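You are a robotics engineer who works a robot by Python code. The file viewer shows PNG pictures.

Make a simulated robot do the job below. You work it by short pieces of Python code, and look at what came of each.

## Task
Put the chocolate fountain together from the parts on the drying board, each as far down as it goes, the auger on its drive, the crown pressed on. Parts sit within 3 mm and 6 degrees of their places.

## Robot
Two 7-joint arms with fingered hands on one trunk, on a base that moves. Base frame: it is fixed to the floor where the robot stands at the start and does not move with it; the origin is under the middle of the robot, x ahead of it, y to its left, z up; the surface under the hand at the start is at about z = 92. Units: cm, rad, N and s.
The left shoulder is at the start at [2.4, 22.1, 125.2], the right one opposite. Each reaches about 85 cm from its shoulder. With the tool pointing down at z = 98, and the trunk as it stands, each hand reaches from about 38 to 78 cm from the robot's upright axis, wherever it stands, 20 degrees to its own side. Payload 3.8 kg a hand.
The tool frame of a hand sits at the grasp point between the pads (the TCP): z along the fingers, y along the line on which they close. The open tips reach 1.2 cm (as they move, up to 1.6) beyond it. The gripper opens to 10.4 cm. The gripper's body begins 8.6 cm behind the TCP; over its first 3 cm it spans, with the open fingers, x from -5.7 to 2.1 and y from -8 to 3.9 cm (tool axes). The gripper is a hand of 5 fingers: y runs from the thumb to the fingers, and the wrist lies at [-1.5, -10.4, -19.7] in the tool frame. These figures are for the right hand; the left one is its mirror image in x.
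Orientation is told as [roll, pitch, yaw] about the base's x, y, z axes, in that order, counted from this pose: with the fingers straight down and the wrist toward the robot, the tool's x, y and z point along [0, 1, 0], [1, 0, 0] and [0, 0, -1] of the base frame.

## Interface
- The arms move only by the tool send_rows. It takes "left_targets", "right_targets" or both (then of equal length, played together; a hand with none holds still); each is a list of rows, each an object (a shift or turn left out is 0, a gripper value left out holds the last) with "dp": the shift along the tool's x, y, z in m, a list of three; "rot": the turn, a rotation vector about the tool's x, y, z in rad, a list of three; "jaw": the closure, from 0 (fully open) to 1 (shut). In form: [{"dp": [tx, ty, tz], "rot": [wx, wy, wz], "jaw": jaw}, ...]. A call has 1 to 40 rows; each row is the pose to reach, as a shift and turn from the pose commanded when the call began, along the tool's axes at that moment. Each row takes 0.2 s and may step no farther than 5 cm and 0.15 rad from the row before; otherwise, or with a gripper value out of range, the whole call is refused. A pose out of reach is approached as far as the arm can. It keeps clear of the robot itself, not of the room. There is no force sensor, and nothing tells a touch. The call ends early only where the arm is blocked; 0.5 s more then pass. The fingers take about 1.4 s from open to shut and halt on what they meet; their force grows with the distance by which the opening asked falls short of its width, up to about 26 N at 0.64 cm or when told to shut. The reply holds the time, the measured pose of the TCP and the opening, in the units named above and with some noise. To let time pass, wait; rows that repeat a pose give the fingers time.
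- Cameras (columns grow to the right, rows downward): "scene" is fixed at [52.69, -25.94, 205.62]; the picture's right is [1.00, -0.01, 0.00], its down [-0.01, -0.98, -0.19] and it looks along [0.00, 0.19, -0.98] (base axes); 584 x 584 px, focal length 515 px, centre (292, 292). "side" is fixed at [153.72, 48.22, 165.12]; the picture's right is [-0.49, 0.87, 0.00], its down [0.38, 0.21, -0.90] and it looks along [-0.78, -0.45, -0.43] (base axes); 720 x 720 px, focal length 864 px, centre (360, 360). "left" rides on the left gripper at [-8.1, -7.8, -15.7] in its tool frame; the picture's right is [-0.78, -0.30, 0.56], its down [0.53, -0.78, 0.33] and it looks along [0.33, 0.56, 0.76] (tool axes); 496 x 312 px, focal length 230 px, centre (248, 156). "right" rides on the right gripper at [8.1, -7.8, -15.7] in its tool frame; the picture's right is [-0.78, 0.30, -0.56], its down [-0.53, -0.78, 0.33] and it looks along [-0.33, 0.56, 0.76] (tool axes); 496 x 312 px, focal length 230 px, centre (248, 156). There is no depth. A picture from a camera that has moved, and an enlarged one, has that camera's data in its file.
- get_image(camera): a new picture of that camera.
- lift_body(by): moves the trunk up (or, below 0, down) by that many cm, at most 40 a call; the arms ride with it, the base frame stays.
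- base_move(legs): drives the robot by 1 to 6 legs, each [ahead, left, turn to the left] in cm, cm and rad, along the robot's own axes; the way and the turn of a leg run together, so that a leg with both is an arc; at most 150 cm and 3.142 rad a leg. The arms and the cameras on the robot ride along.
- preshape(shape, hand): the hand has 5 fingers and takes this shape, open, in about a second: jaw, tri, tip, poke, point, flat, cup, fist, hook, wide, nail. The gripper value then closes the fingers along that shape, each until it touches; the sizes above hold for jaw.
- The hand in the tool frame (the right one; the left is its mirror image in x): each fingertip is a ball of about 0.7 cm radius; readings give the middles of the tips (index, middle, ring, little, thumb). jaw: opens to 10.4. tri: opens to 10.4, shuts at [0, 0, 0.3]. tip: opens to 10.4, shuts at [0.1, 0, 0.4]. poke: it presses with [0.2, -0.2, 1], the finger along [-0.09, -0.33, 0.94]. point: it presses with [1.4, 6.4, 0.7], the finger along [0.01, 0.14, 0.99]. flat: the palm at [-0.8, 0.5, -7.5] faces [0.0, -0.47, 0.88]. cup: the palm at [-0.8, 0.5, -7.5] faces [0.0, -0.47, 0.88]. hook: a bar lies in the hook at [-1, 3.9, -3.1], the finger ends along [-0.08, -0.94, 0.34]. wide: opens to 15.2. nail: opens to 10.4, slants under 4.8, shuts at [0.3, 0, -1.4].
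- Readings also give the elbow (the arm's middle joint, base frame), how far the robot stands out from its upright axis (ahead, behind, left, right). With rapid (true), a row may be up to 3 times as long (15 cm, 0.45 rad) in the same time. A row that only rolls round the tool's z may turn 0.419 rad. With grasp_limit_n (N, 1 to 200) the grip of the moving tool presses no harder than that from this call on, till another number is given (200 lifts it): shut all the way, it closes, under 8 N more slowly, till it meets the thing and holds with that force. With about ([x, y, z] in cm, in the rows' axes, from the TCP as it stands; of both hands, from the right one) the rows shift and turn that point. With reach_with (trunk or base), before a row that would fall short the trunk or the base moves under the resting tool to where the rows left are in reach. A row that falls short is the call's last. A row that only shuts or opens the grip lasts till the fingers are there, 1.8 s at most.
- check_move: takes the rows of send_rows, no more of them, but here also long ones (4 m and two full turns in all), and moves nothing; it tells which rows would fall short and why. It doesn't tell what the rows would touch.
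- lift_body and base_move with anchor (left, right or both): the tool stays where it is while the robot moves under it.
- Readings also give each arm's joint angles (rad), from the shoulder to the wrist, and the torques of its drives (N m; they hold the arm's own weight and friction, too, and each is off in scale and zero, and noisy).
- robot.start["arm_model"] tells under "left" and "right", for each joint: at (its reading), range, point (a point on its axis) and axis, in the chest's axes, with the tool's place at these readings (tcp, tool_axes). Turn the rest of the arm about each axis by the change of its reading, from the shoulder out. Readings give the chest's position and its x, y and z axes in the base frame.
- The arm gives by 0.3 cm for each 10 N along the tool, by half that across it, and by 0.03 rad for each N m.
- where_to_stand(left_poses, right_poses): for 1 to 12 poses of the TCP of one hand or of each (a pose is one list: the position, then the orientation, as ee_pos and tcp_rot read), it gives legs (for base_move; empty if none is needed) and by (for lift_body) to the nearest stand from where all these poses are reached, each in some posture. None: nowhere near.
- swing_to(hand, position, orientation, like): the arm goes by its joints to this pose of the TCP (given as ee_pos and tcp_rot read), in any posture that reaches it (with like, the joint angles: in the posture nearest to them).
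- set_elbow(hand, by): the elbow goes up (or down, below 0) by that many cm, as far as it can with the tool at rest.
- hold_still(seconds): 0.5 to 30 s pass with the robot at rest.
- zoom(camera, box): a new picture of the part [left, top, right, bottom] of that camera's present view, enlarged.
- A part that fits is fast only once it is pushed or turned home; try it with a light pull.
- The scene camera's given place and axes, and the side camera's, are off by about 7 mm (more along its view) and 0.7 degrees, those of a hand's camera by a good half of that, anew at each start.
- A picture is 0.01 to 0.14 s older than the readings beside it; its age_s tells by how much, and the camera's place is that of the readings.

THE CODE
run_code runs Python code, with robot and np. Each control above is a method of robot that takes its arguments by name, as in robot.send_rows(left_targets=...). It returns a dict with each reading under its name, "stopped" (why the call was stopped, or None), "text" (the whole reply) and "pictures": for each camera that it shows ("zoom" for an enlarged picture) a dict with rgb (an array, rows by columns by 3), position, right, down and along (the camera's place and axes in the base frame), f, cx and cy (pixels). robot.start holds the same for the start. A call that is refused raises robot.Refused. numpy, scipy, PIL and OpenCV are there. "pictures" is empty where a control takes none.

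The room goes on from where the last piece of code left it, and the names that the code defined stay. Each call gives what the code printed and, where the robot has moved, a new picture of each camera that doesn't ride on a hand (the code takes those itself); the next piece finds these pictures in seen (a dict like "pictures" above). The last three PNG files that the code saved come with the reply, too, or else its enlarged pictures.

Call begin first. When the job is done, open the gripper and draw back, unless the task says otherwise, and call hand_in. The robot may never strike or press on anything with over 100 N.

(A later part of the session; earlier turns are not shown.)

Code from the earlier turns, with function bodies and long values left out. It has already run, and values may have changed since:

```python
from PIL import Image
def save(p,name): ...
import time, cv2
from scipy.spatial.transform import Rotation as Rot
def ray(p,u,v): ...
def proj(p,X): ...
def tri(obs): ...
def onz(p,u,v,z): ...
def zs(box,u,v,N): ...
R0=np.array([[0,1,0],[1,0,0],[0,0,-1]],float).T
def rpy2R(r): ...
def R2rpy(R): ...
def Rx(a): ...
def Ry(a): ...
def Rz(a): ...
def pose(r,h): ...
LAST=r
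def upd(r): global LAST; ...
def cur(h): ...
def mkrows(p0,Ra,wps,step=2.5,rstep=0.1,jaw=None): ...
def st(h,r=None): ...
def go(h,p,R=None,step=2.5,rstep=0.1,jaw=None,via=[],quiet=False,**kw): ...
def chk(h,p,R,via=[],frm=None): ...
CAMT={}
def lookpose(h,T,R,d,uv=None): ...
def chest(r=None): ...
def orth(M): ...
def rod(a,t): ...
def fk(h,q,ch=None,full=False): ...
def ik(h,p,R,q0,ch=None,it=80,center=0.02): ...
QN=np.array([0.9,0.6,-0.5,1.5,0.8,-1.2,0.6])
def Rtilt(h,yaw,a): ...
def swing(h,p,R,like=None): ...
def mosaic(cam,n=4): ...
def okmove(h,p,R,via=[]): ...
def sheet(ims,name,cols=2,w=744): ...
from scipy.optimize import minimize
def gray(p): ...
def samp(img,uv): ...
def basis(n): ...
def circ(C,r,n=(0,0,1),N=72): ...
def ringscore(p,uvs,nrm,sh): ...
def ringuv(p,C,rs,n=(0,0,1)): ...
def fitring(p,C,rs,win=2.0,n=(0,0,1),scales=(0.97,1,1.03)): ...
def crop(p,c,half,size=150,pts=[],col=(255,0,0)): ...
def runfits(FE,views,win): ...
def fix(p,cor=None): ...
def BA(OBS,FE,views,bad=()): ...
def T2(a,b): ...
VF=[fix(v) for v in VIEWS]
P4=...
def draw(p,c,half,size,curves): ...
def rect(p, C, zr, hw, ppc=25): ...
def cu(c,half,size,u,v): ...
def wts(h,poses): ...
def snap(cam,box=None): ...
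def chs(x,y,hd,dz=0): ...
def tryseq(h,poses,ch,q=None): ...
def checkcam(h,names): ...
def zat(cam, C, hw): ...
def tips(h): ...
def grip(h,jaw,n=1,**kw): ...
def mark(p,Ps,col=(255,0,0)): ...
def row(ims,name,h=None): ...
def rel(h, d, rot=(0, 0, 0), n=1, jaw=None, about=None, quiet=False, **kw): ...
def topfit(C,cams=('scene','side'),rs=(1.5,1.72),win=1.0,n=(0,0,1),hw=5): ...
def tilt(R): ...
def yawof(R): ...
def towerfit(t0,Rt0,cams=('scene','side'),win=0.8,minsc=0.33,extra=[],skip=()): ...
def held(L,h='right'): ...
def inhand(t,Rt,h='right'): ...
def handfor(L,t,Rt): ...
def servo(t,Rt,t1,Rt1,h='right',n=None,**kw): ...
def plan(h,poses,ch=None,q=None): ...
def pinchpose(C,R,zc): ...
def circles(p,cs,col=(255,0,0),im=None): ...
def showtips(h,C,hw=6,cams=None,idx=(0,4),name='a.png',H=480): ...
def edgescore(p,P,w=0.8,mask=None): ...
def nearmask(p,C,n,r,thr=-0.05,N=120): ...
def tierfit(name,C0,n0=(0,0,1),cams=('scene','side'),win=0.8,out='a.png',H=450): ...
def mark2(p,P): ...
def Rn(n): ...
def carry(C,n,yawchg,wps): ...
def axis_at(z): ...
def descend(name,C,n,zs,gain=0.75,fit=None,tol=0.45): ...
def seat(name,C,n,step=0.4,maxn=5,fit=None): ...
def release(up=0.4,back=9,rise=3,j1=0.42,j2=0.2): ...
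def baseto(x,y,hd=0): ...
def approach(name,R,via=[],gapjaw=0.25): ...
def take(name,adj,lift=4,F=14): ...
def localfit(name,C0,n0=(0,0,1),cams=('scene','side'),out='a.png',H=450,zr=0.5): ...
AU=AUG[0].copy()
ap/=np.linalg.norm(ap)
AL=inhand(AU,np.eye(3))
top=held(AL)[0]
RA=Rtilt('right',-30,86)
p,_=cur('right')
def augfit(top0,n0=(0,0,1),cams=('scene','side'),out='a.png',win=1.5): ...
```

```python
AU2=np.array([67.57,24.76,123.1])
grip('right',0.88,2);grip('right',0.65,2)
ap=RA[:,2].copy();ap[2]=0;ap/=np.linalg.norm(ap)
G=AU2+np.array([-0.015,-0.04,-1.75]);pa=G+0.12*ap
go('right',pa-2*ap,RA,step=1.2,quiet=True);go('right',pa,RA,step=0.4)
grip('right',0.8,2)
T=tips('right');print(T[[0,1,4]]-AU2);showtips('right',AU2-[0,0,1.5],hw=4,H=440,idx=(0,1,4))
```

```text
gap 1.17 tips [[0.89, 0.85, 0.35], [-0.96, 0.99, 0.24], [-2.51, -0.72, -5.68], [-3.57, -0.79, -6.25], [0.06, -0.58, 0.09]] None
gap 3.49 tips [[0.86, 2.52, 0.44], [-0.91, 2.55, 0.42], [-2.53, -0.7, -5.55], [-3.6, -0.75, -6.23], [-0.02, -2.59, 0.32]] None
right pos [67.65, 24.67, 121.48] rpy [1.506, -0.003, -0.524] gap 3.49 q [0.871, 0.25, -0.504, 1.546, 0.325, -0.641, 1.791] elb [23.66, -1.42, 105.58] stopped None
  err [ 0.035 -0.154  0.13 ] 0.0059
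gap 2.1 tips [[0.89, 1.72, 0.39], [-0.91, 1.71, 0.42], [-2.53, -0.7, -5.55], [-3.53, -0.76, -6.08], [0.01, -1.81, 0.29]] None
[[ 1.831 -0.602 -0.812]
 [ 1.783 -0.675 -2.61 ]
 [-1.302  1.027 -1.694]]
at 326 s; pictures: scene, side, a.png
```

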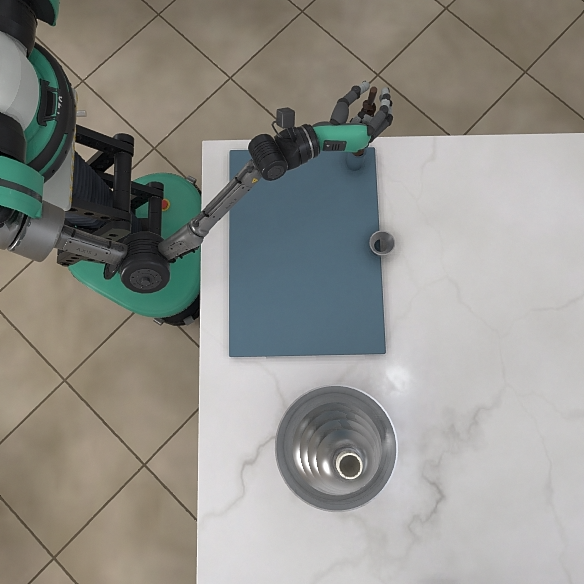

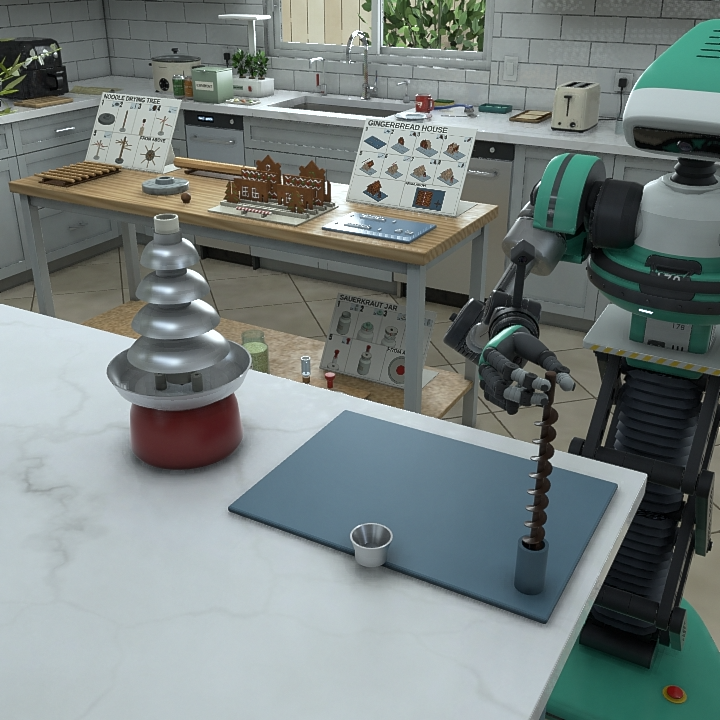

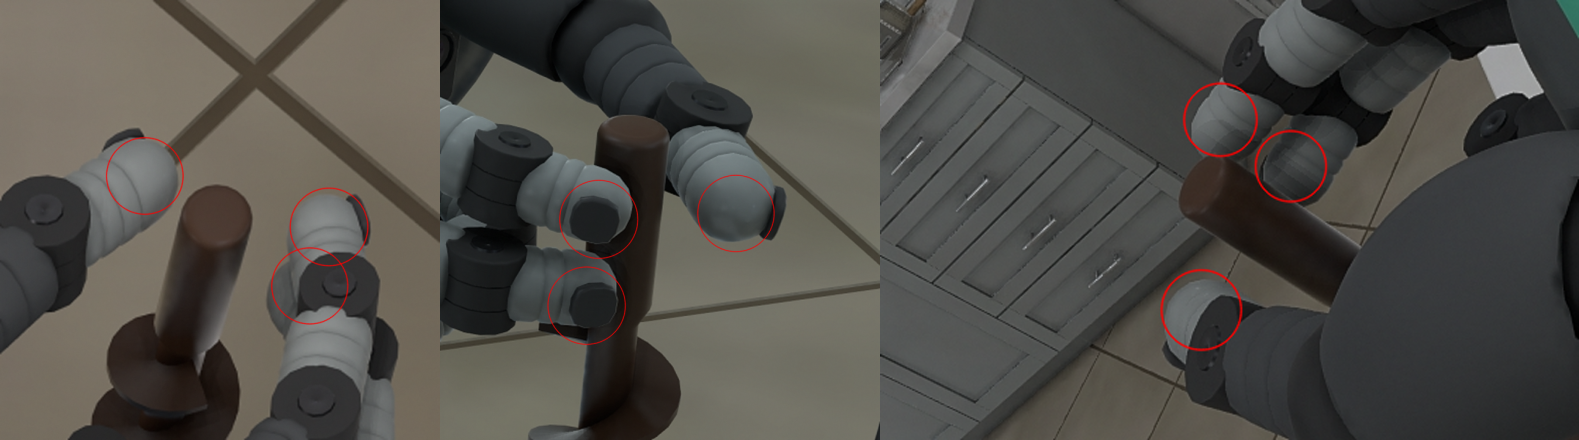

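```python
for i in range(4):
    upd(robot.hold_still(seconds=1.3));print(augfit(AU+[0.1,0.2,0],win=0.9)[0])
```

```text
[ 67.231  23.951 123.099]
[ 67.234  23.95  123.097]
[ 67.234  23.949 123.098]
[ 67.234  23.95  123.097]
at 332 s; pictures: scene, side, a.png
```

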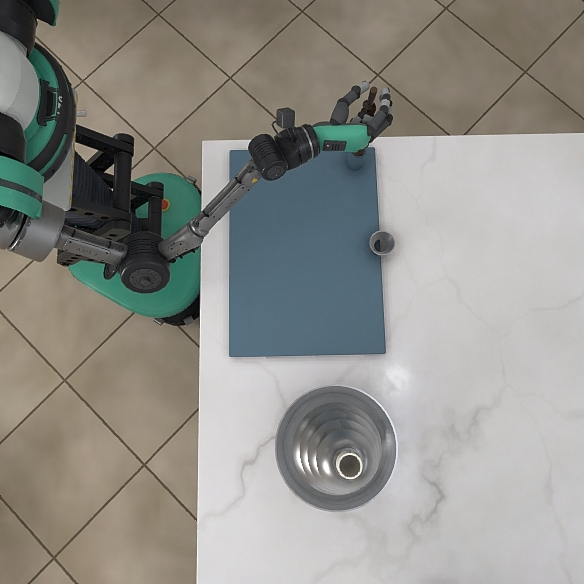

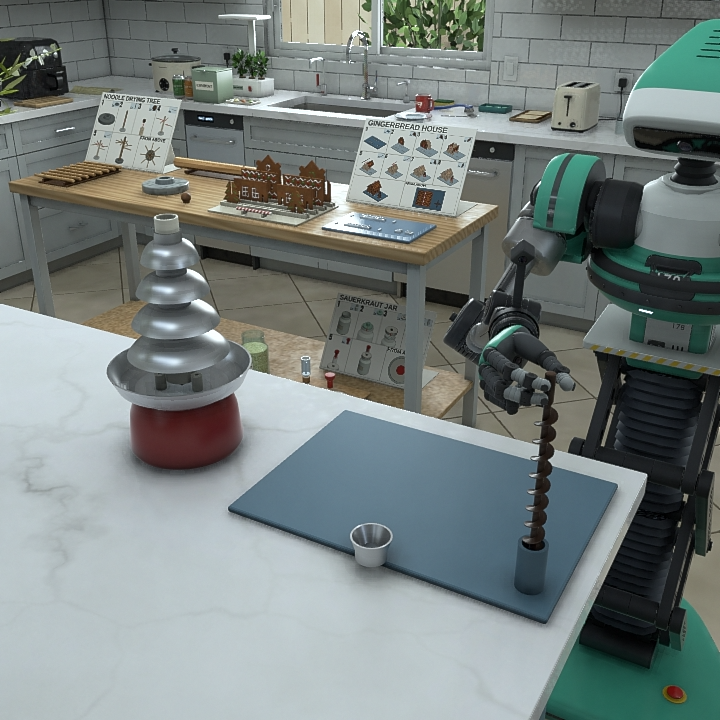

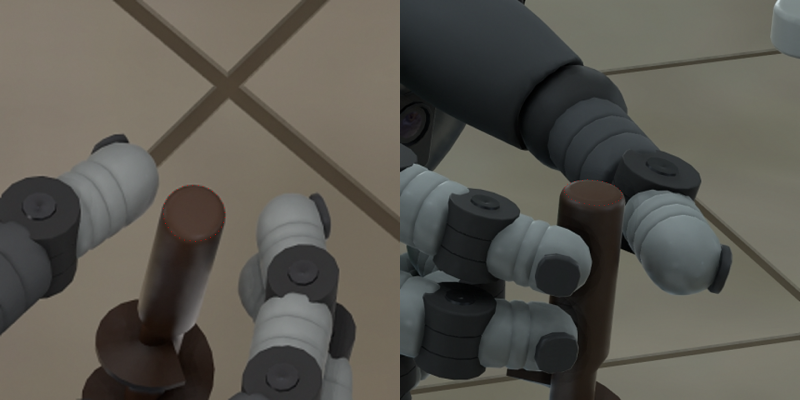

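```python
AU=np.array([67.234,23.95,123.1])
rel('right',-0.65*ap,n=2)
showtips('right',AU-[0,0,1.5],hw=4,H=380,idx=(0,1,4),name='a.png')
grip('right',1.0,4,grasp_limit_n=7);upd(robot.hold_still(seconds=1));print(LAST['right_fingertips'],LAST['right_finger_gap'])
showtips('right',AU-[0,0,1.5],hw=4,H=380,idx=(0,1,4),name='b.png')
AL=inhand(AU,np.eye(3))
rel('right',[0,0,2],n=4);upd(robot.hold_still(seconds=3));print(LAST['right_fingertips'],LAST['right_finger_gap'])
showtips('right',held(AL)[0]-[0,0,1.5],hw=4,H=380,idx=(0,1,4),name='c.png')
```

```text
right pos [67.38, 23.98, 121.46] rpy [1.506, -0.003, -0.524] gap 2.11 q [0.871, 0.281, -0.515, 1.569, 0.335, -0.644, 1.812] elb [23.38, -2.61, 105.76] stopped None
gap 0.67 tips [[0.9, 0.99, 0.45], [-0.77, 1.08, 0.33], [-2.44, -0.86, -6.22], [-3.64, -0.82, -6.7], [0.03, -1.14, 0.29]] None
[[0.9, 0.99, 0.45], [-0.77, 1.08, 0.33], [-2.46, -0.48, -6.49], [-3.69, -0.58, -7.11], [0.03, -1.14, 0.29]] 0.67
right pos [67.31, 24.06, 123.49] rpy [1.506, -0.001, -0.524] gap 0.67 q [0.906, 0.274, -0.508, 1.573, 0.353, -0.684, 1.805] elb [23.94, -2.73, 106.32] stopped None
[[0.93, 0.97, 0.37], [-0.77, 1.08, 0.33], [-2.46, -0.48, -6.49], [-3.69, -0.58, -7.11], [0.03, -1.14, 0.29]] 0.67
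at 339 s; pictures: scene, side, a.png, b.png, c.png
```

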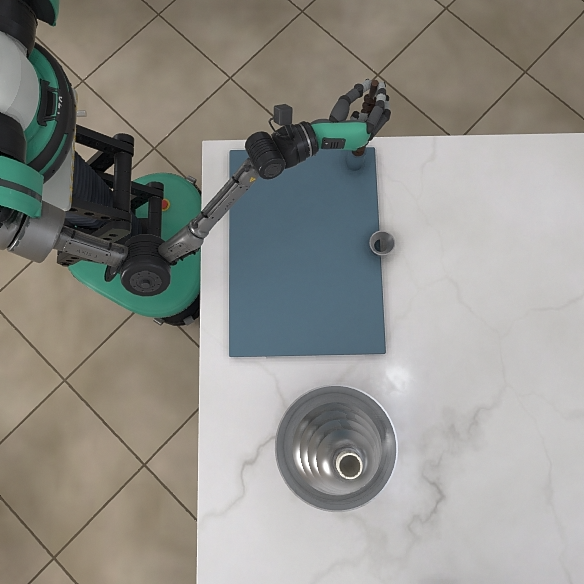

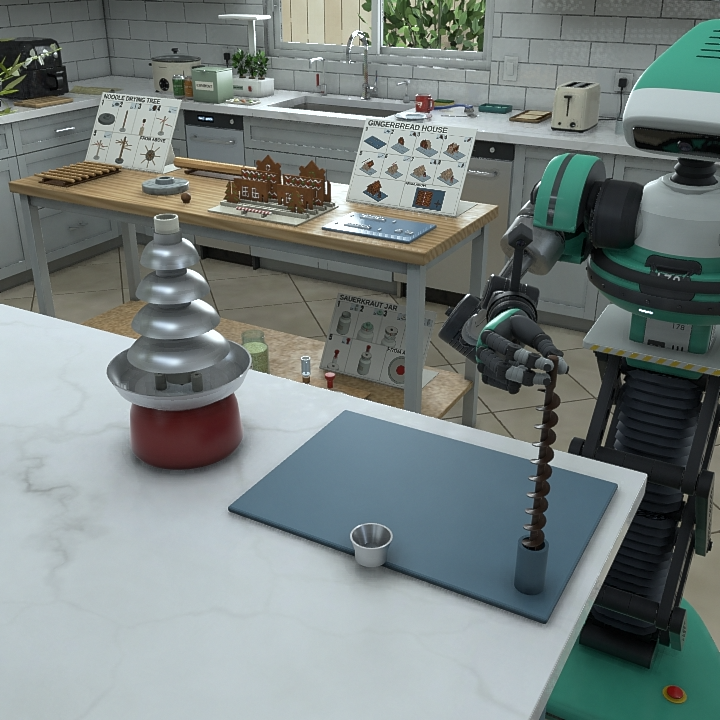

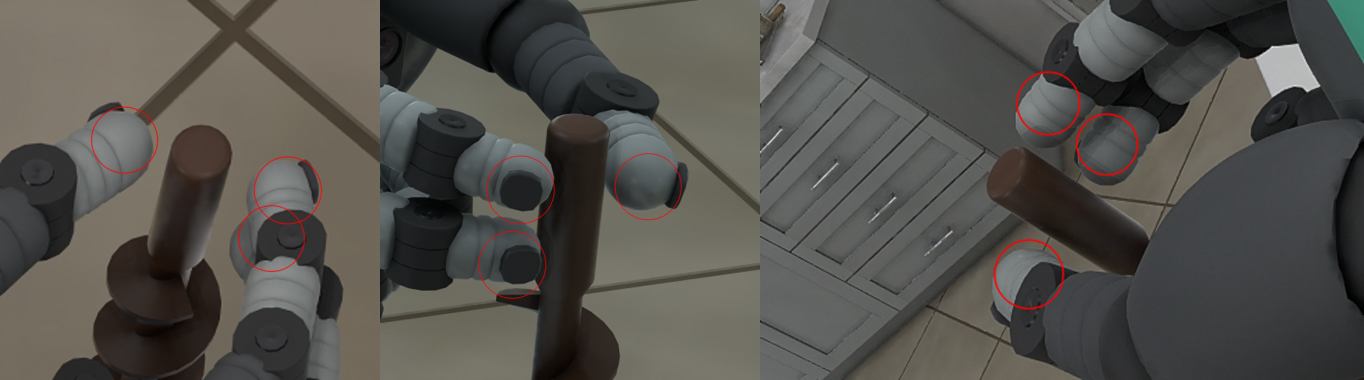

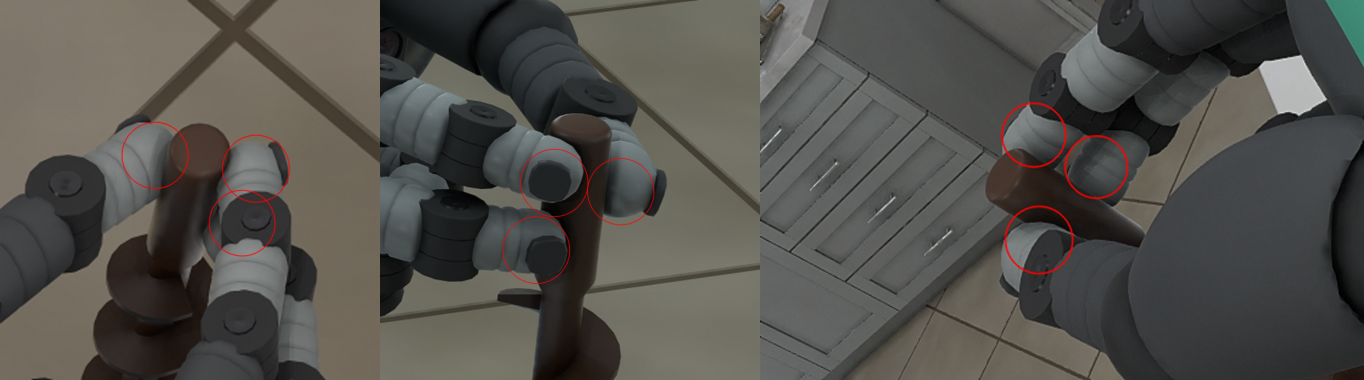

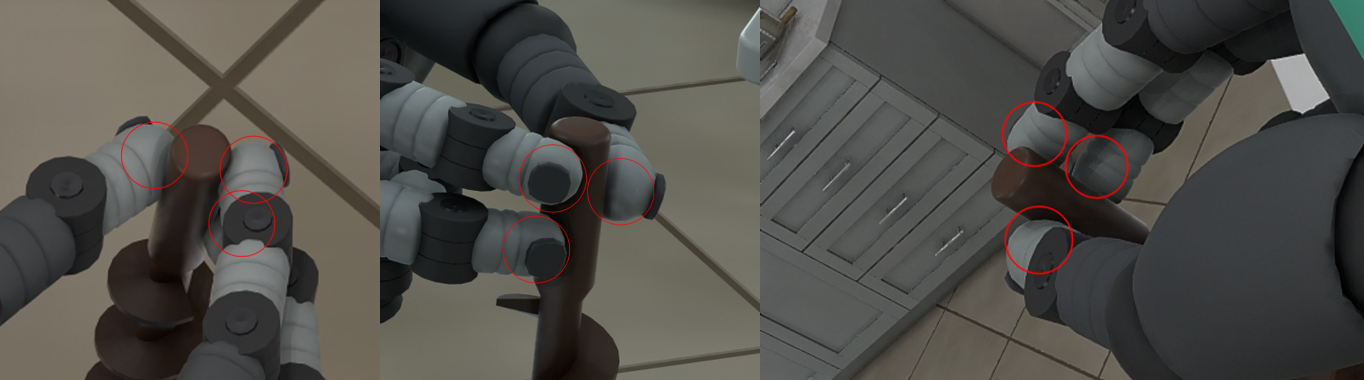

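```python
a0=augfit(held(AL)[0],win=0.5)[0];upd(robot.hold_still(seconds=10));a1=augfit(held(AL)[0],win=0.5)[0];print(a0,a1,LAST['right_fingertips'],LAST['right_finger_gap'])
if np.linalg.norm(a1-a0)<0.12:
    rel('right',[0,0,8],n=14);upd(robot.hold_still(seconds=2));print(LAST['right_fingertips'],LAST['right_finger_gap'])
top=held(AL)[0];print(top,augfit(top,win=0.5))
row([mark(zat('side',top-[0,0,28],4),[top-[0,0,30.1]]),mark(zat('scene',top-[0,0,28],4),[top-[0,0,30.1]]),mark(zat('scene',np.r_[AU[:2],97],4),[top-[0,0,30.1]])],'b.png',480)
```

```text
[ 67.155  24.007 125.033] [ 67.149  24.008 125.021] [[0.93, 0.97, 0.37], [-0.87, 1.02, 0.29], [-2.5, -0.38, -6.56], [-3.69, -0.58, -7.11], [0.05, -1.36, 0.29]] 0.66
right pos [67.31, 24.08, 131.42] rpy [1.506, -0.001, -0.524] gap 0.66 q [1.08, 0.255, -0.496, 1.541, 0.422, -0.822, 1.794] elb [26.73, -1.56, 110.6] stopped None
[[0.93, 0.97, 0.37], [-0.87, 1.02, 0.29], [-2.5, -0.38, -6.56], [-3.69, -0.58, -7.11], [0.05, -1.36, 0.29]] 0.66
[ 67.161  24.022 133.02 ] (array([ 67.117,  24.052, 133.035]), array([0.058, 0.058]))
at 354 s; pictures: scene, side, a.png, b.png
```

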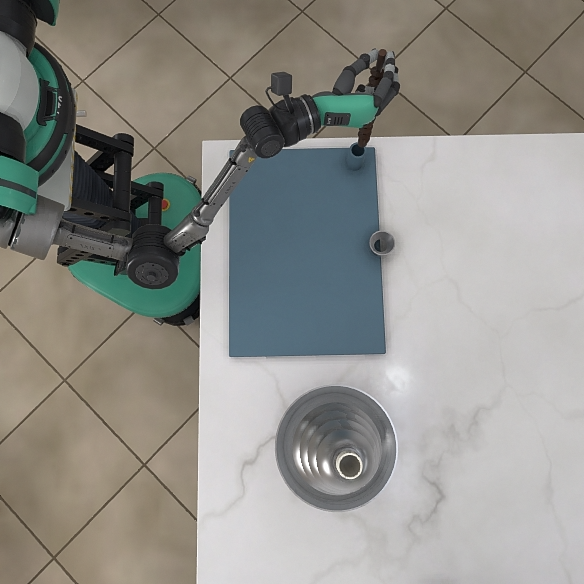

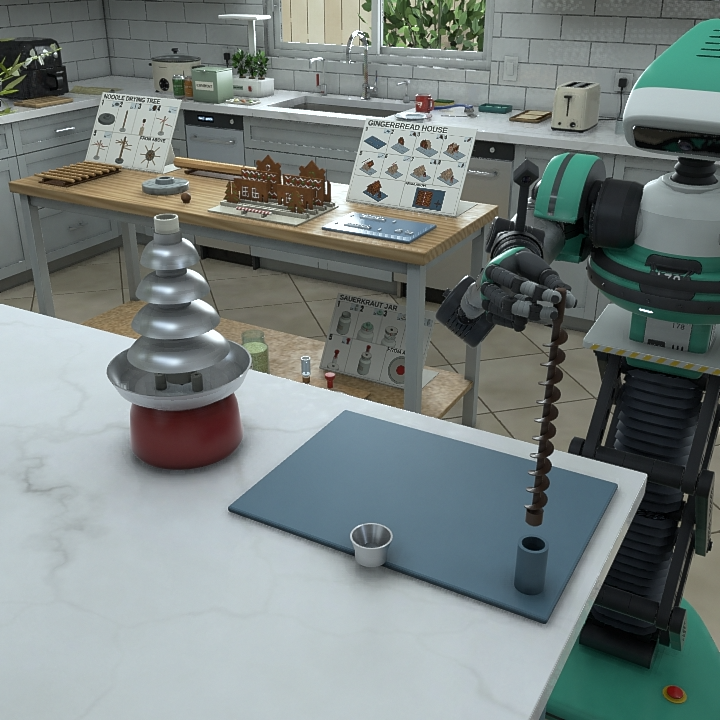

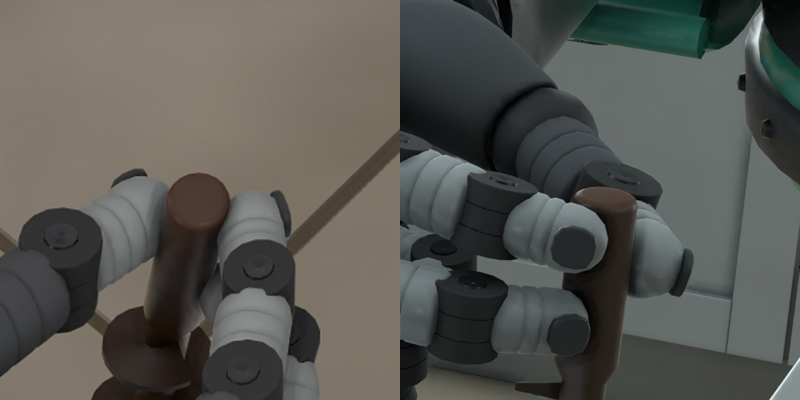

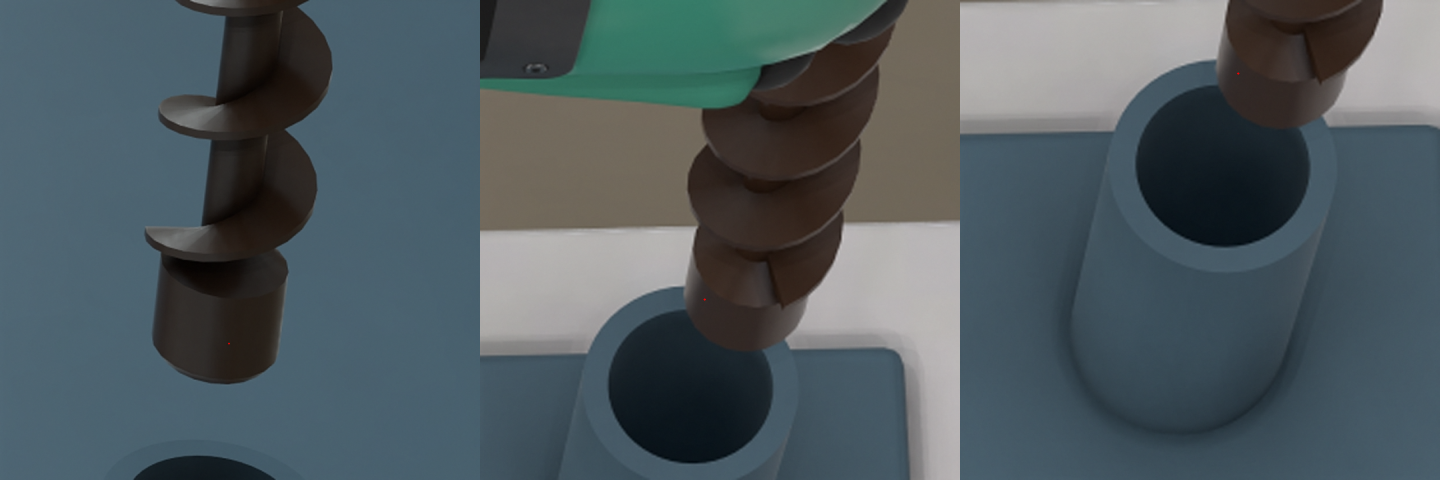

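```python
def smooth(h,d,rot=(0,0,0),T=None,about=None,quiet=False):
    p,R=cur(h);rows=[];rv=np.radians(np.array(rot,float));d=np.array(d,float)
    N=T or int(np.clip(max(np.linalg.norm(d)/1.0,np.linalg.norm(rot)/2.0),4,40))
    for i in range(1,N+1):
        s=0.5-0.5*np.cos(np.pi*i/N);dd=d*s
        if about is not None: dd=dd+(Rot.from_rotvec(rv*s).as_matrix()-np.eye(3))@(p-np.array(about))
        rows.append({'dp':(R.T@dd/100).tolist(),'rot':(R.T@rv*s).tolist()})
    t=robot.check_move(**{h+'_targets':rows})['text'];assert t.startswith('every row'),t
    r=upd(robot.send_rows(**{h+'_targets':rows}))
    if not quiet: st(h)
    return r
smooth('right',[-8,-14,10],(0,0,-8))
r=upd(robot.lift_body(by=12));st('right');st('left');print(r['trunk travel left (down, up)'],r['chest position'])
print(held(AL)[0])
hub=held(AL)[0]-[0,0,30.1]+[0,0,7]
for rpy in [(0,-1.5,-0.9),(0,-1.5,-1.2),(0,-1.2,-1.2),(-0.5,-1.4,-0.5),(0,-1.7,-1.2)]:
    R=rpy2R(rpy);p=lookpose('left',hub,R,28,uv=(330,60));cam=p+R@CAMT['left'][0];v=hub-cam
    print(rpy,p,'cam',cam,'elev',np.degrees(np.arcsin(v[2]/28)));plan('left',[(p,R)])
```

```text
right pos [59.39, 9.95, 141.44] rpy [1.504, 0.004, -0.662] gap 0.67 q [1.117, 0.518, -0.264, 1.859, 0.593, -1.18, 1.817] elb [24.88, -9.62, 113.13] stopped None
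right pos [59.24, 10.06, 153.12] rpy [1.512, -0.003, -0.664] gap 0.67 q [1.014, 0.222, -0.061, 1.803, 0.44, -1.255, 1.552] elb [24.79, -2.12, 123.45] stopped None
left pos [38.27, 62.13, 135.84] rpy [-0.4, -0.193, -0.499] gap 10.38 q [0.531, 1.182, 0.234, 1.723, 1.873, -1.63, -0.038] elb [6.62, 75.62, 128.55] stopped None
[-42.8, 2.8] [-4.74, 26.24, 135.75]
[ 59.067  10.007 154.749]
(0, -1.5, -0.9) [ 65.366  21.699 120.891] cam [ 48.904  29.385 114.178] elev 38.60578839784572
   [ 65.4  21.7 120.9] e 0.0 mg 0.21 q [ 0.8  -0.19  0.05  0.68  2.19 -1.   -2.15] elbow [ 22.  43. 118.] wrist [ 54.  39. 112.] [ 57.  35. 115.]
(0, -1.5, -1.2) [ 68.54   19.315 120.891] cam [ 55.084  31.523 114.178] elev 38.60578839784572
   [ 68.5  19.3 120.9] e 5.9 mg 0.01 q [ 1.19 -0.16  0.15  0.04  2.14 -1.32 -2.16] elbow [ 27.  44. 128.] wrist [ 57.  39. 114.] [ 59.  35. 118.]
(0, -1.2, -1.2) [ 67.473  22.06  122.921] cam [ 53.561  35.44  121.311] elev 21.66663952677268
   [ 67.5  22.1 122.9] e 1.7 mg 0.31 q [ 1.15 -0.09 -0.02  0.34  1.9  -1.15 -1.79] elbow [ 27.  46. 126.] wrist [ 59.  43. 121.] [ 61.  38. 122.]
(-0.5, -1.4, -0.5) [ 65.239  21.278 120.381] cam [ 48.961  30.651 115.658] elev 34.82672258823676
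   [ 65.2  21.3 120.4] e 0.0 mg 0.25 q [ 0.82 -0.16 -0.01  0.67  2.15 -0.97 -1.96] elbow [ 22.  44. 118.] wrist [ 55.  39. 113.] [ 57.  35. 116.]
(0, -1.7, -1.2) [ 69.352  17.226 120.064] cam [ 56.497  27.888 110.256] elev 49.82242896097791
   [ 69.4  17.2 120.1] e 9.2 mg 0.07 q [ 1.12 -0.22  0.24  0.1   2.25 -1.39 -2.25] elbow [ 26.  43. 126.] wrist [ 55.  36. 112.] [ 57.  32. 116.]
at 360 s; pictures: scene, side
```

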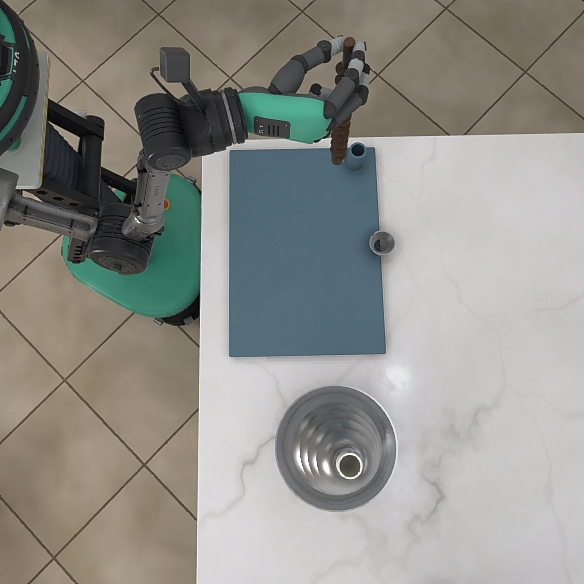

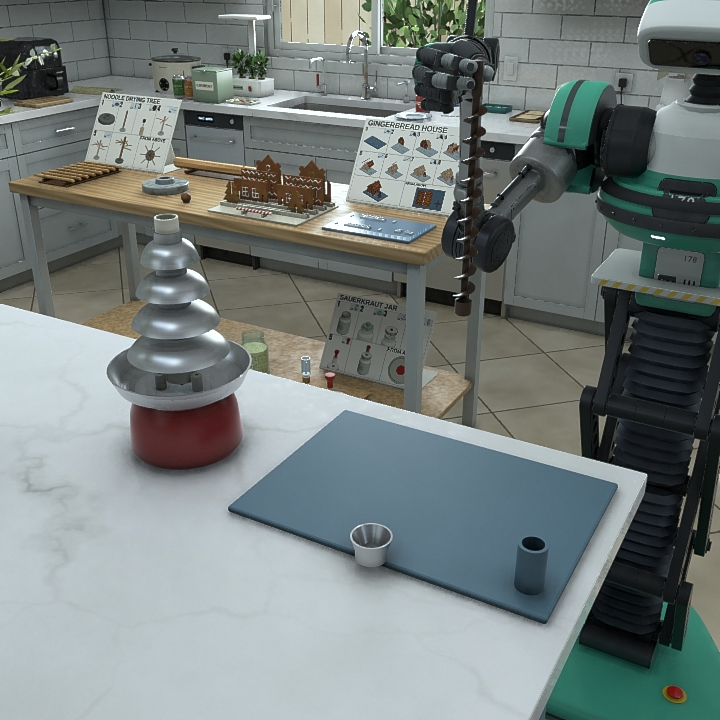

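```python
smooth('right',[0,0,8])
hub=held(AL)[0]-[0,0,30.1];print(hub)
res=[]
qL=np.array(LAST['left_joint angles'])
for roll in (0,-0.6,0.5):
  for pitch in (-1.4,-1.6,-1.8):
    for yaw in (-0.9,-0.5,-0.1):
      for uv in ((330,40),(400,60),(250,40)):
        R=Rz(np.degrees(yaw))@Ry(np.degrees(pitch))@R0@Rz(np.degrees(roll));p=lookpose('left',hub,R,32,uv=uv);cam=p+R@CAMT['left'][0];el=np.degrees(np.arcsin((hub-cam)[2]/32))
        if el<42 or cam[2]<104: continue
        q,e,er,mg=ik('left',p,R,QN,None,30);P=fk('left',q,full=True)[2]
        if e<0.1 and mg>0.4 and P[5:,2].min()>104: res.append((el,mg,roll,pitch,yaw,uv,p,cam,q,P[3],P[5],R))
res.sort(key=lambda r:-r[0]-20*r[1])
for r_ in res[:6]: print([np.round(x,2) for x in r_[:-1]])
```

```text
right pos [59.34, 9.99, 161.35] rpy [1.509, -0.001, -0.66] gap 0.61 q [1.276, 0.201, -0.079, 1.623, 0.445, -1.344, 1.552] elb [27.65, -1.14, 130.07] stopped None
[ 59.173   9.938 132.88 ]
[np.float64(51.18), np.float64(0.48), np.float64(0.5), np.float64(-1.6), np.float64(-0.5), array([250,  40]), array([ 65.39,  23.46, 119.18]), array([ 50.25,  27.9 , 107.95]), array([ 0.74,  0.08, -0.59,  0.85, -0.12,  0.81,  0.07]), array([ 20.69,  49.02, 115.79]), array([ 51.34,  38.35, 110.17])]
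[np.float64(47.64), np.float64(0.57), np.int64(0), np.float64(-1.4), np.float64(-0.9), array([250,  40]), array([ 61.35,  17.61, 114.29]), array([ 44.52,  25.76, 109.23]), array([ 0.87,  0.17, -1.13,  0.83,  0.49,  0.8 ,  0.41]), array([ 22.31,  50.77, 117.84]), array([ 49.35,  35.16, 107.35])]
[np.float64(47.21), np.float64(0.58), np.int64(0), np.float64(-1.6), np.float64(-0.1), array([330,  40]), array([ 55.14,  24.33, 117.7 ]), array([ 38.9,  17.8, 109.4]), array([ 0.44,  0.18, -0.92,  1.4 , -2.01, -0.97,  2.19]), array([ 13.08,  51.19, 110.05]), array([ 35.98,  27.76, 106.69])]
[np.float64(47.64), np.float64(0.42), np.int64(0), np.float64(-1.4), np.float64(-0.1), array([250,  40]), array([ 55.19,  16.85, 114.29]), array([ 37.62,  10.45, 109.23]), array([ 0.49,  0.02, -1.03,  1.3 , -1.75, -0.96,  1.97]), array([ 14.33,  46.49, 110.67]), array([ 34.23,  20.46, 107.35])]
[np.float64(42.81), np.float64(0.52), np.float64(0.5), np.float64(-1.8), np.float64(-0.5), array([330,  40]), array([ 64.74,  29.01, 125.21]), array([ 51.83,  32.24, 111.14]), array([ 0.74,  0.12, -0.47,  0.89, -0.15,  0.98,  0.1 ]), array([ 20.78,  50.6 , 116.  ]), array([ 52.6 ,  42.86, 112.51])]
at 362 s; pictures: scene, side
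```

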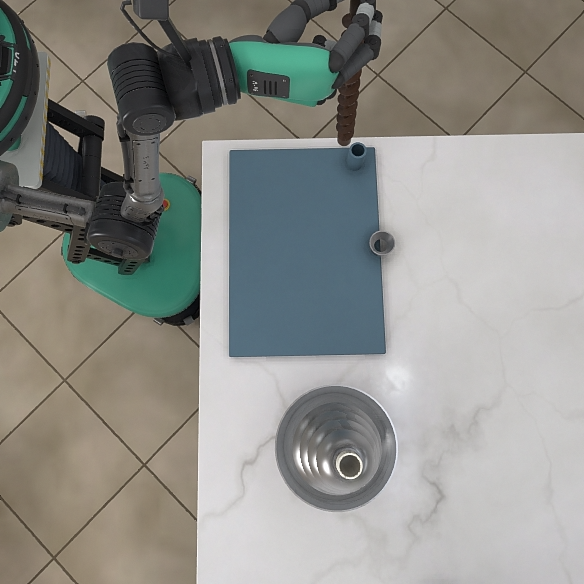

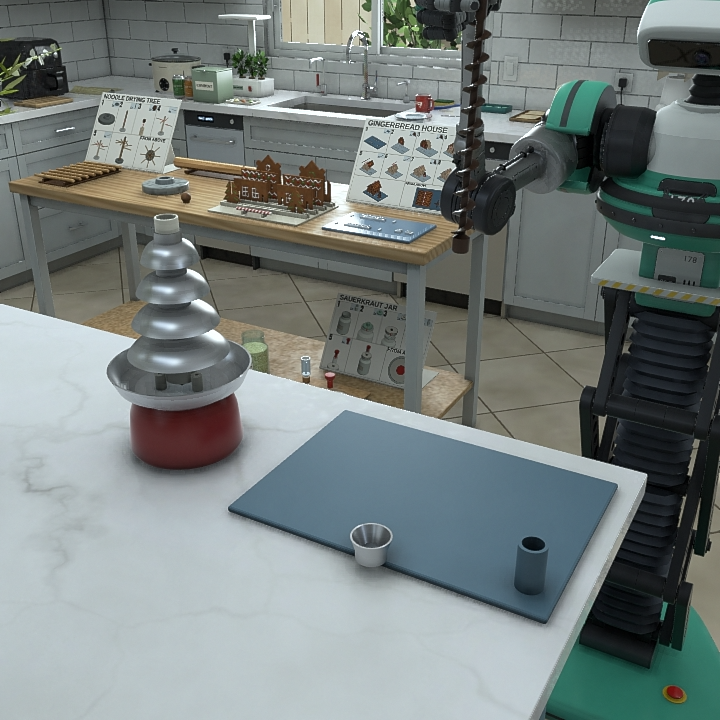

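```python
R=rpy2R((0,-1.45,-0.75));p=np.array([60,26,115.]);v=[(np.array([52,48,122.]),rpy2R((-0.1,-0.8,-0.8)))]
cam=p+R@CAMT['left'][0];print(cam,np.degrees(np.arcsin((hub-cam)[2]/np.linalg.norm(hub-cam))))
print(chk('left',p,R,via=v)['text'][:400])
if okmove('left',p,R,via=v):
    go('left',p,R,via=v,step=2,rstep=0.08);upd(robot.hold_still(seconds=1));st('right')
    hub=held(AL)[0]-[0,0,30.1]
    z=zat('left',hub,3.5);save(snap('left'),'a.png');Image.fromarray(cv2.resize((255*(np.asarray(z['rgb'])/255.)**0.55).astype(np.uint8),None,fx=2,fy=2,interpolation=cv2.INTER_CUBIC)).save('b.png')
```

```text
[ 42.343  31.354 109.107] 41.113465721084125
every row is in reach
left fingertips at the last pose, as now bent (base frame): [[60.3, 24.9, 120.8], [61.5, 26.1, 120.9], [62.4, 27.6, 121.0], [62.0, 30.0, 120.9], [59.6, 26.4, 109.2]]
left pos [59.91, 25.96, 114.93] rpy [0.013, -1.448, -0.765] gap 10.38 q [0.398, -0.077, -0.115, 1.164, 2.332, -0.791, -2.192] elb [13.26, 45.91, 110.05] stopped None
  err [-0.09 -0.04 -0.07] 0.0033
right pos [59.35, 9.94, 161.36] rpy [1.51, -0.001, -0.664] gap 0.56 q [1.276, 0.201, -0.079, 1.625, 0.445, -1.344, 1.552] elb [27.65, -1.14, 130.07] stopped None
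at 369 s; pictures: scene, side, a.png, b.png
```

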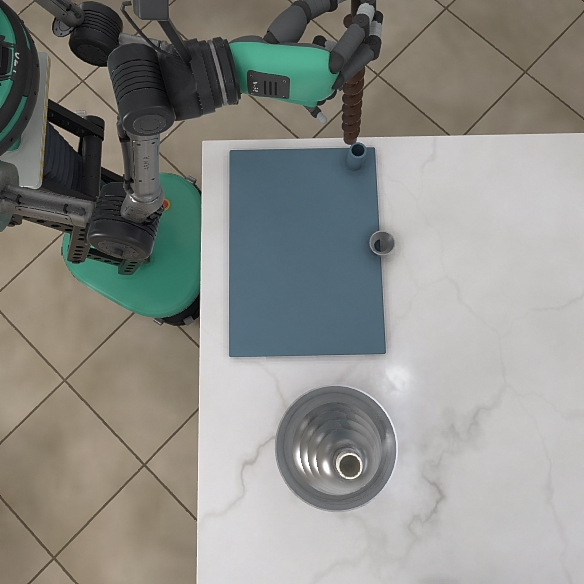

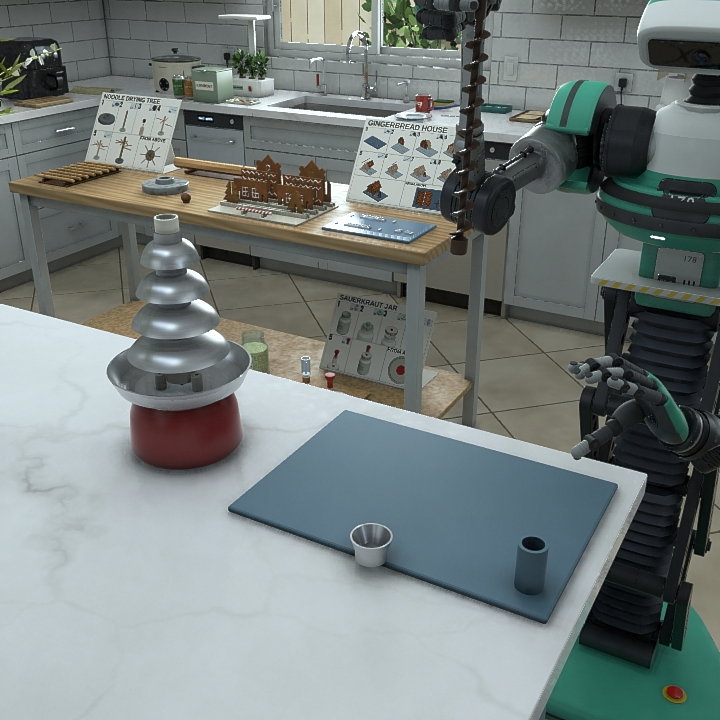

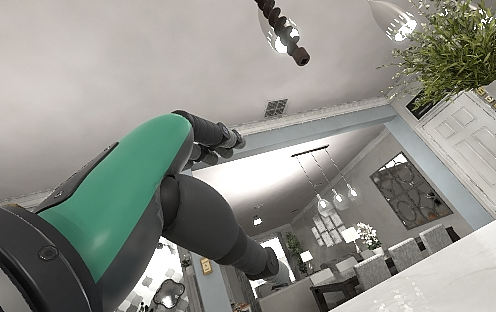

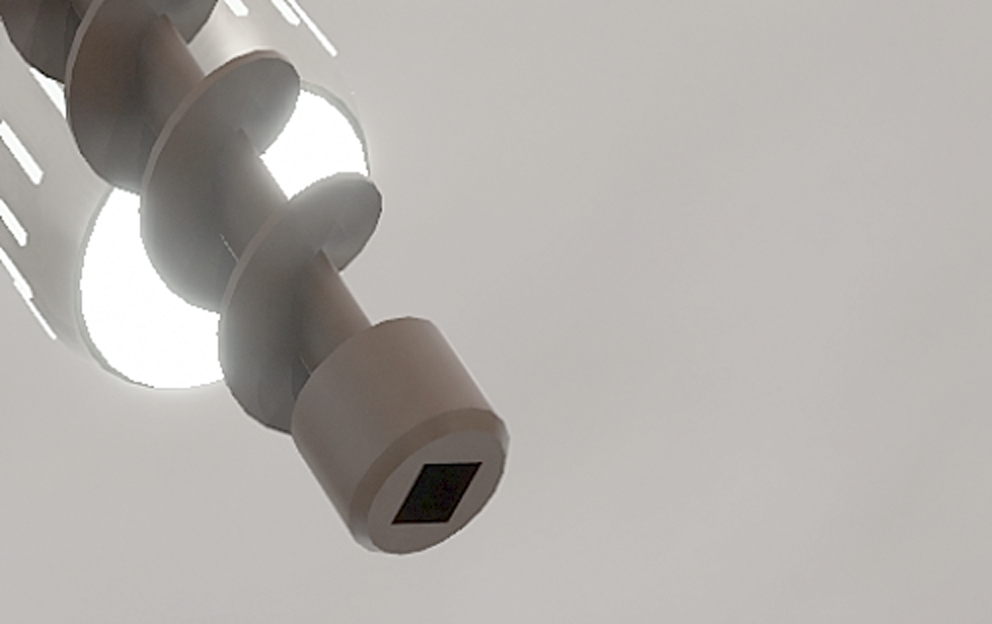

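```python
cs=np.array([(426,464),(482,463),(449,521),(392,524)])/2
Q=np.array([onz(z,*c,hub[2]) for c in cs]);print(Q,Q.mean(0))
def sqang(Q):
    E=np.roll(Q,-1,0)-Q;a=np.degrees(np.arctan2(E[:,1],E[:,0]));print('edges',np.linalg.norm(E,axis=1),a)
    return np.degrees(np.angle(np.exp(4j*np.radians(a)).mean())/4)
print('socket',sqang(Q))
print(LAST['right_fingertips'])
pS=VF[12];G=np.stack(np.meshgrid(np.linspace(-1,1,400),np.linspace(1,-1,400)),-1);G=np.concatenate([G+P4[0,:2],np.full((400,400,1),103.9)],-1)
ims=[]
for k in (12,1,4):
    uv=(proj(VF[k],G)-0.5).astype(np.float32);im=cv2.remap(VF[k]['rgb'],uv[...,0],uv[...,1],cv2.INTER_CUBIC);ims.append((255*(im/255.)**0.45).astype(np.uint8))
row(ims,'a.png')
top=held(AL)[0]
row([zat('right',top-[0,0,1.5],4)['rgb'],zat('side',top-[0,0,1.5],4)['rgb']],'b.png',400)
```

```text
[[ 61.085  10.03  132.889]
 [ 61.163   9.211 132.889]
 [ 61.936   9.351 132.889]
 [ 61.875  10.187 132.889]] [ 61.515   9.695 132.889]
edges [0.823 0.785 0.838 0.806] [ -84.526   10.295   94.134 -168.788]
socket 7.7794275921687746
[[0.86, 1.02, 0.46], [-0.9, 1.13, 0.46], [-2.5, -0.38, -6.56], [-3.69, -0.58, -7.11], [-0.1, -1.2, 0.28]]
at 369 s; pictures: a.png, b.png
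```

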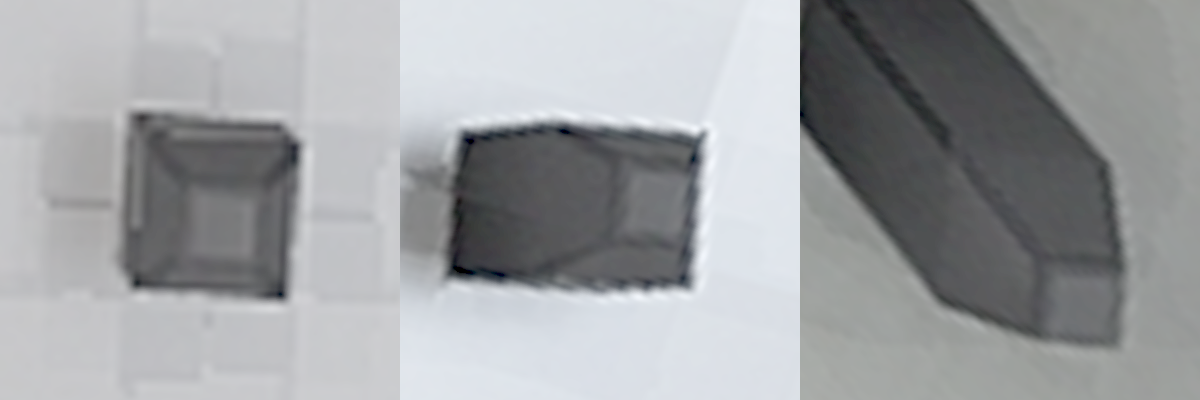

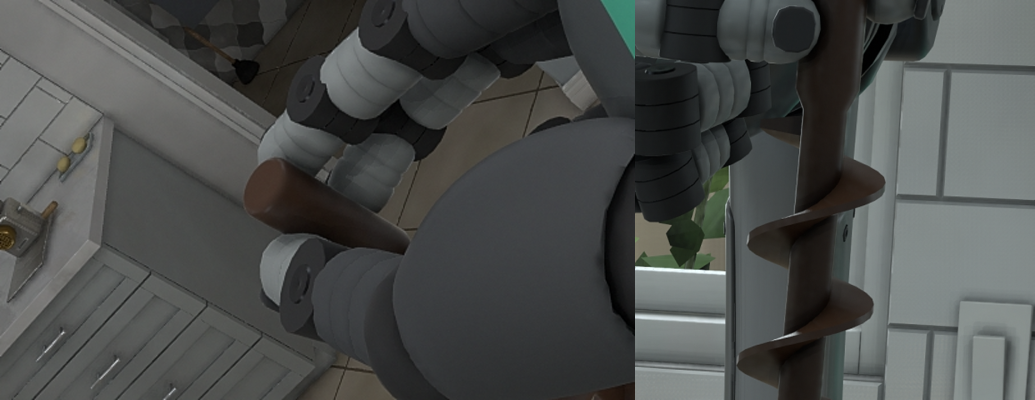

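```python
def cylscore(p,B,n,r,z0,z1,w=1.0):
    d=p['position']-B;s=np.cross(n,d);s/=np.linalg.norm(s);g=gray(p);tot=[]
    for sg in(-1,1):
        u=proj(p,B+sg*r*s+np.outer(np.linspace(z0,z1,25),n));t=u[-1]-u[0];t/=np.linalg.norm(t);nn=np.array([t[1],-t[0]])
        tot.append(np.sqrt(np.abs(samp(g,u+nn*w)-samp(g,u-nn*w))+0.002).mean())
    return np.mean(tot)
def hubscore(p,B,n,w):
    d=p['position']-B;d/=np.linalg.norm(d);P=circ(B+0.15*n,1.05,n,72);front=((P-B-0.15*n)@d>0.3)
    m=front if d@n>0 else ((P-B-0.15*n)@d<-0.3)
    if d@n>0 and d@n<0.7: P=circ(B,0.9,n,72)
    return cylscore(p,B,n,1.05,0.2,1.7,w)+0.7*edgescore(p,P if d@n>0 else circ(B,0.9,n,72),w,m)
def hubfit(B0,top,cams=('side','left'),win=1.2,out='a.png'):
    pics=[zat(c,B0+[0,0,0.5],win+2) for c in cams];obs=[]
    n=(top-B0)/np.linalg.norm(top-B0)
    for p in pics:
        ax=np.arange(-win,win+.01,0.08);wpx=0.05*p['f']/((B0-p['position'])@p['along'])
        g=[B0+a*p['right']+b*p['down'] for a in ax for b in ax];Bb=max(g,key=lambda B:hubscore(p,B,n,wpx));obs.append((p,*proj(p,Bb)))
    B1,e=tri(obs);n=(top-B1)/np.linalg.norm(top-B1)
    o=minimize(lambda x:-sum(hubscore(p,B1+x,n,2.0) for p in pics),np.zeros(3),method='Nelder-Mead',options=dict(initial_simplex=np.vstack([np.zeros(3),np.eye(3)*0.05]),xatol=0.003))
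    B=B1+o.x;n=(top-B)/np.linalg.norm(top-B);print('hub',B,'rays',e,'len',round(np.linalg.norm(top-B),2),'tilt',np.degrees(n[:2]))
    row([mark2(p,np.vstack([circ(B,0.9,n,30),circ(B+1.8*n,1.05,n,30)])) for p in pics],out,400)
    return B,n
top=held(AL)[0];B,n=hubfit(Q.mean(0),top,win=0.6)
rv=np.degrees(Rot.from_matrix(Rz(-12.5)@Rn(n).T).as_rotvec())
Bl=inhand(B,np.eye(3))
smooth('right',[0,0,0.5],rv,T=10,about=top)
baseto(-2,-3)
upd(robot.hold_still(seconds=1));print(LAST['right_fingertips'],LAST['right_finger_gap'])
top=held(AL)[0];print(top,held(Bl)[0]);B,n=hubfit(held(Bl)[0],top,win=1.6,out='b.png')
```

```text
hub [ 61.533   9.7   133.101] rays [0.093 0.093] len 29.98 tilt [-4.493  0.358]
right pos [59.3, 10.23, 161.88] rpy [1.467, 0.062, -0.88] gap 0.63 q [1.361, 0.227, -0.237, 1.628, 0.243, -1.475, 1.791] elb [27.85, -1.51, 132.67] stopped None
base [-1.79, -3.23, 0.003] None
[[0.86, 1.02, 0.46], [-0.85, 1.19, 0.37], [-2.5, -0.38, -6.56], [-3.69, -0.58, -7.11], [0.03, -1.22, 0.35]] 0.64
[ 59.012 -19.515 163.537] [ 59.109 -19.655 133.556]
hub [ 59.027 -19.31  133.42 ] rays [0.05 0.05] len 30.12 tilt [-0.028 -0.39 ]
at 375 s; pictures: scene, side, a.png, b.png
```

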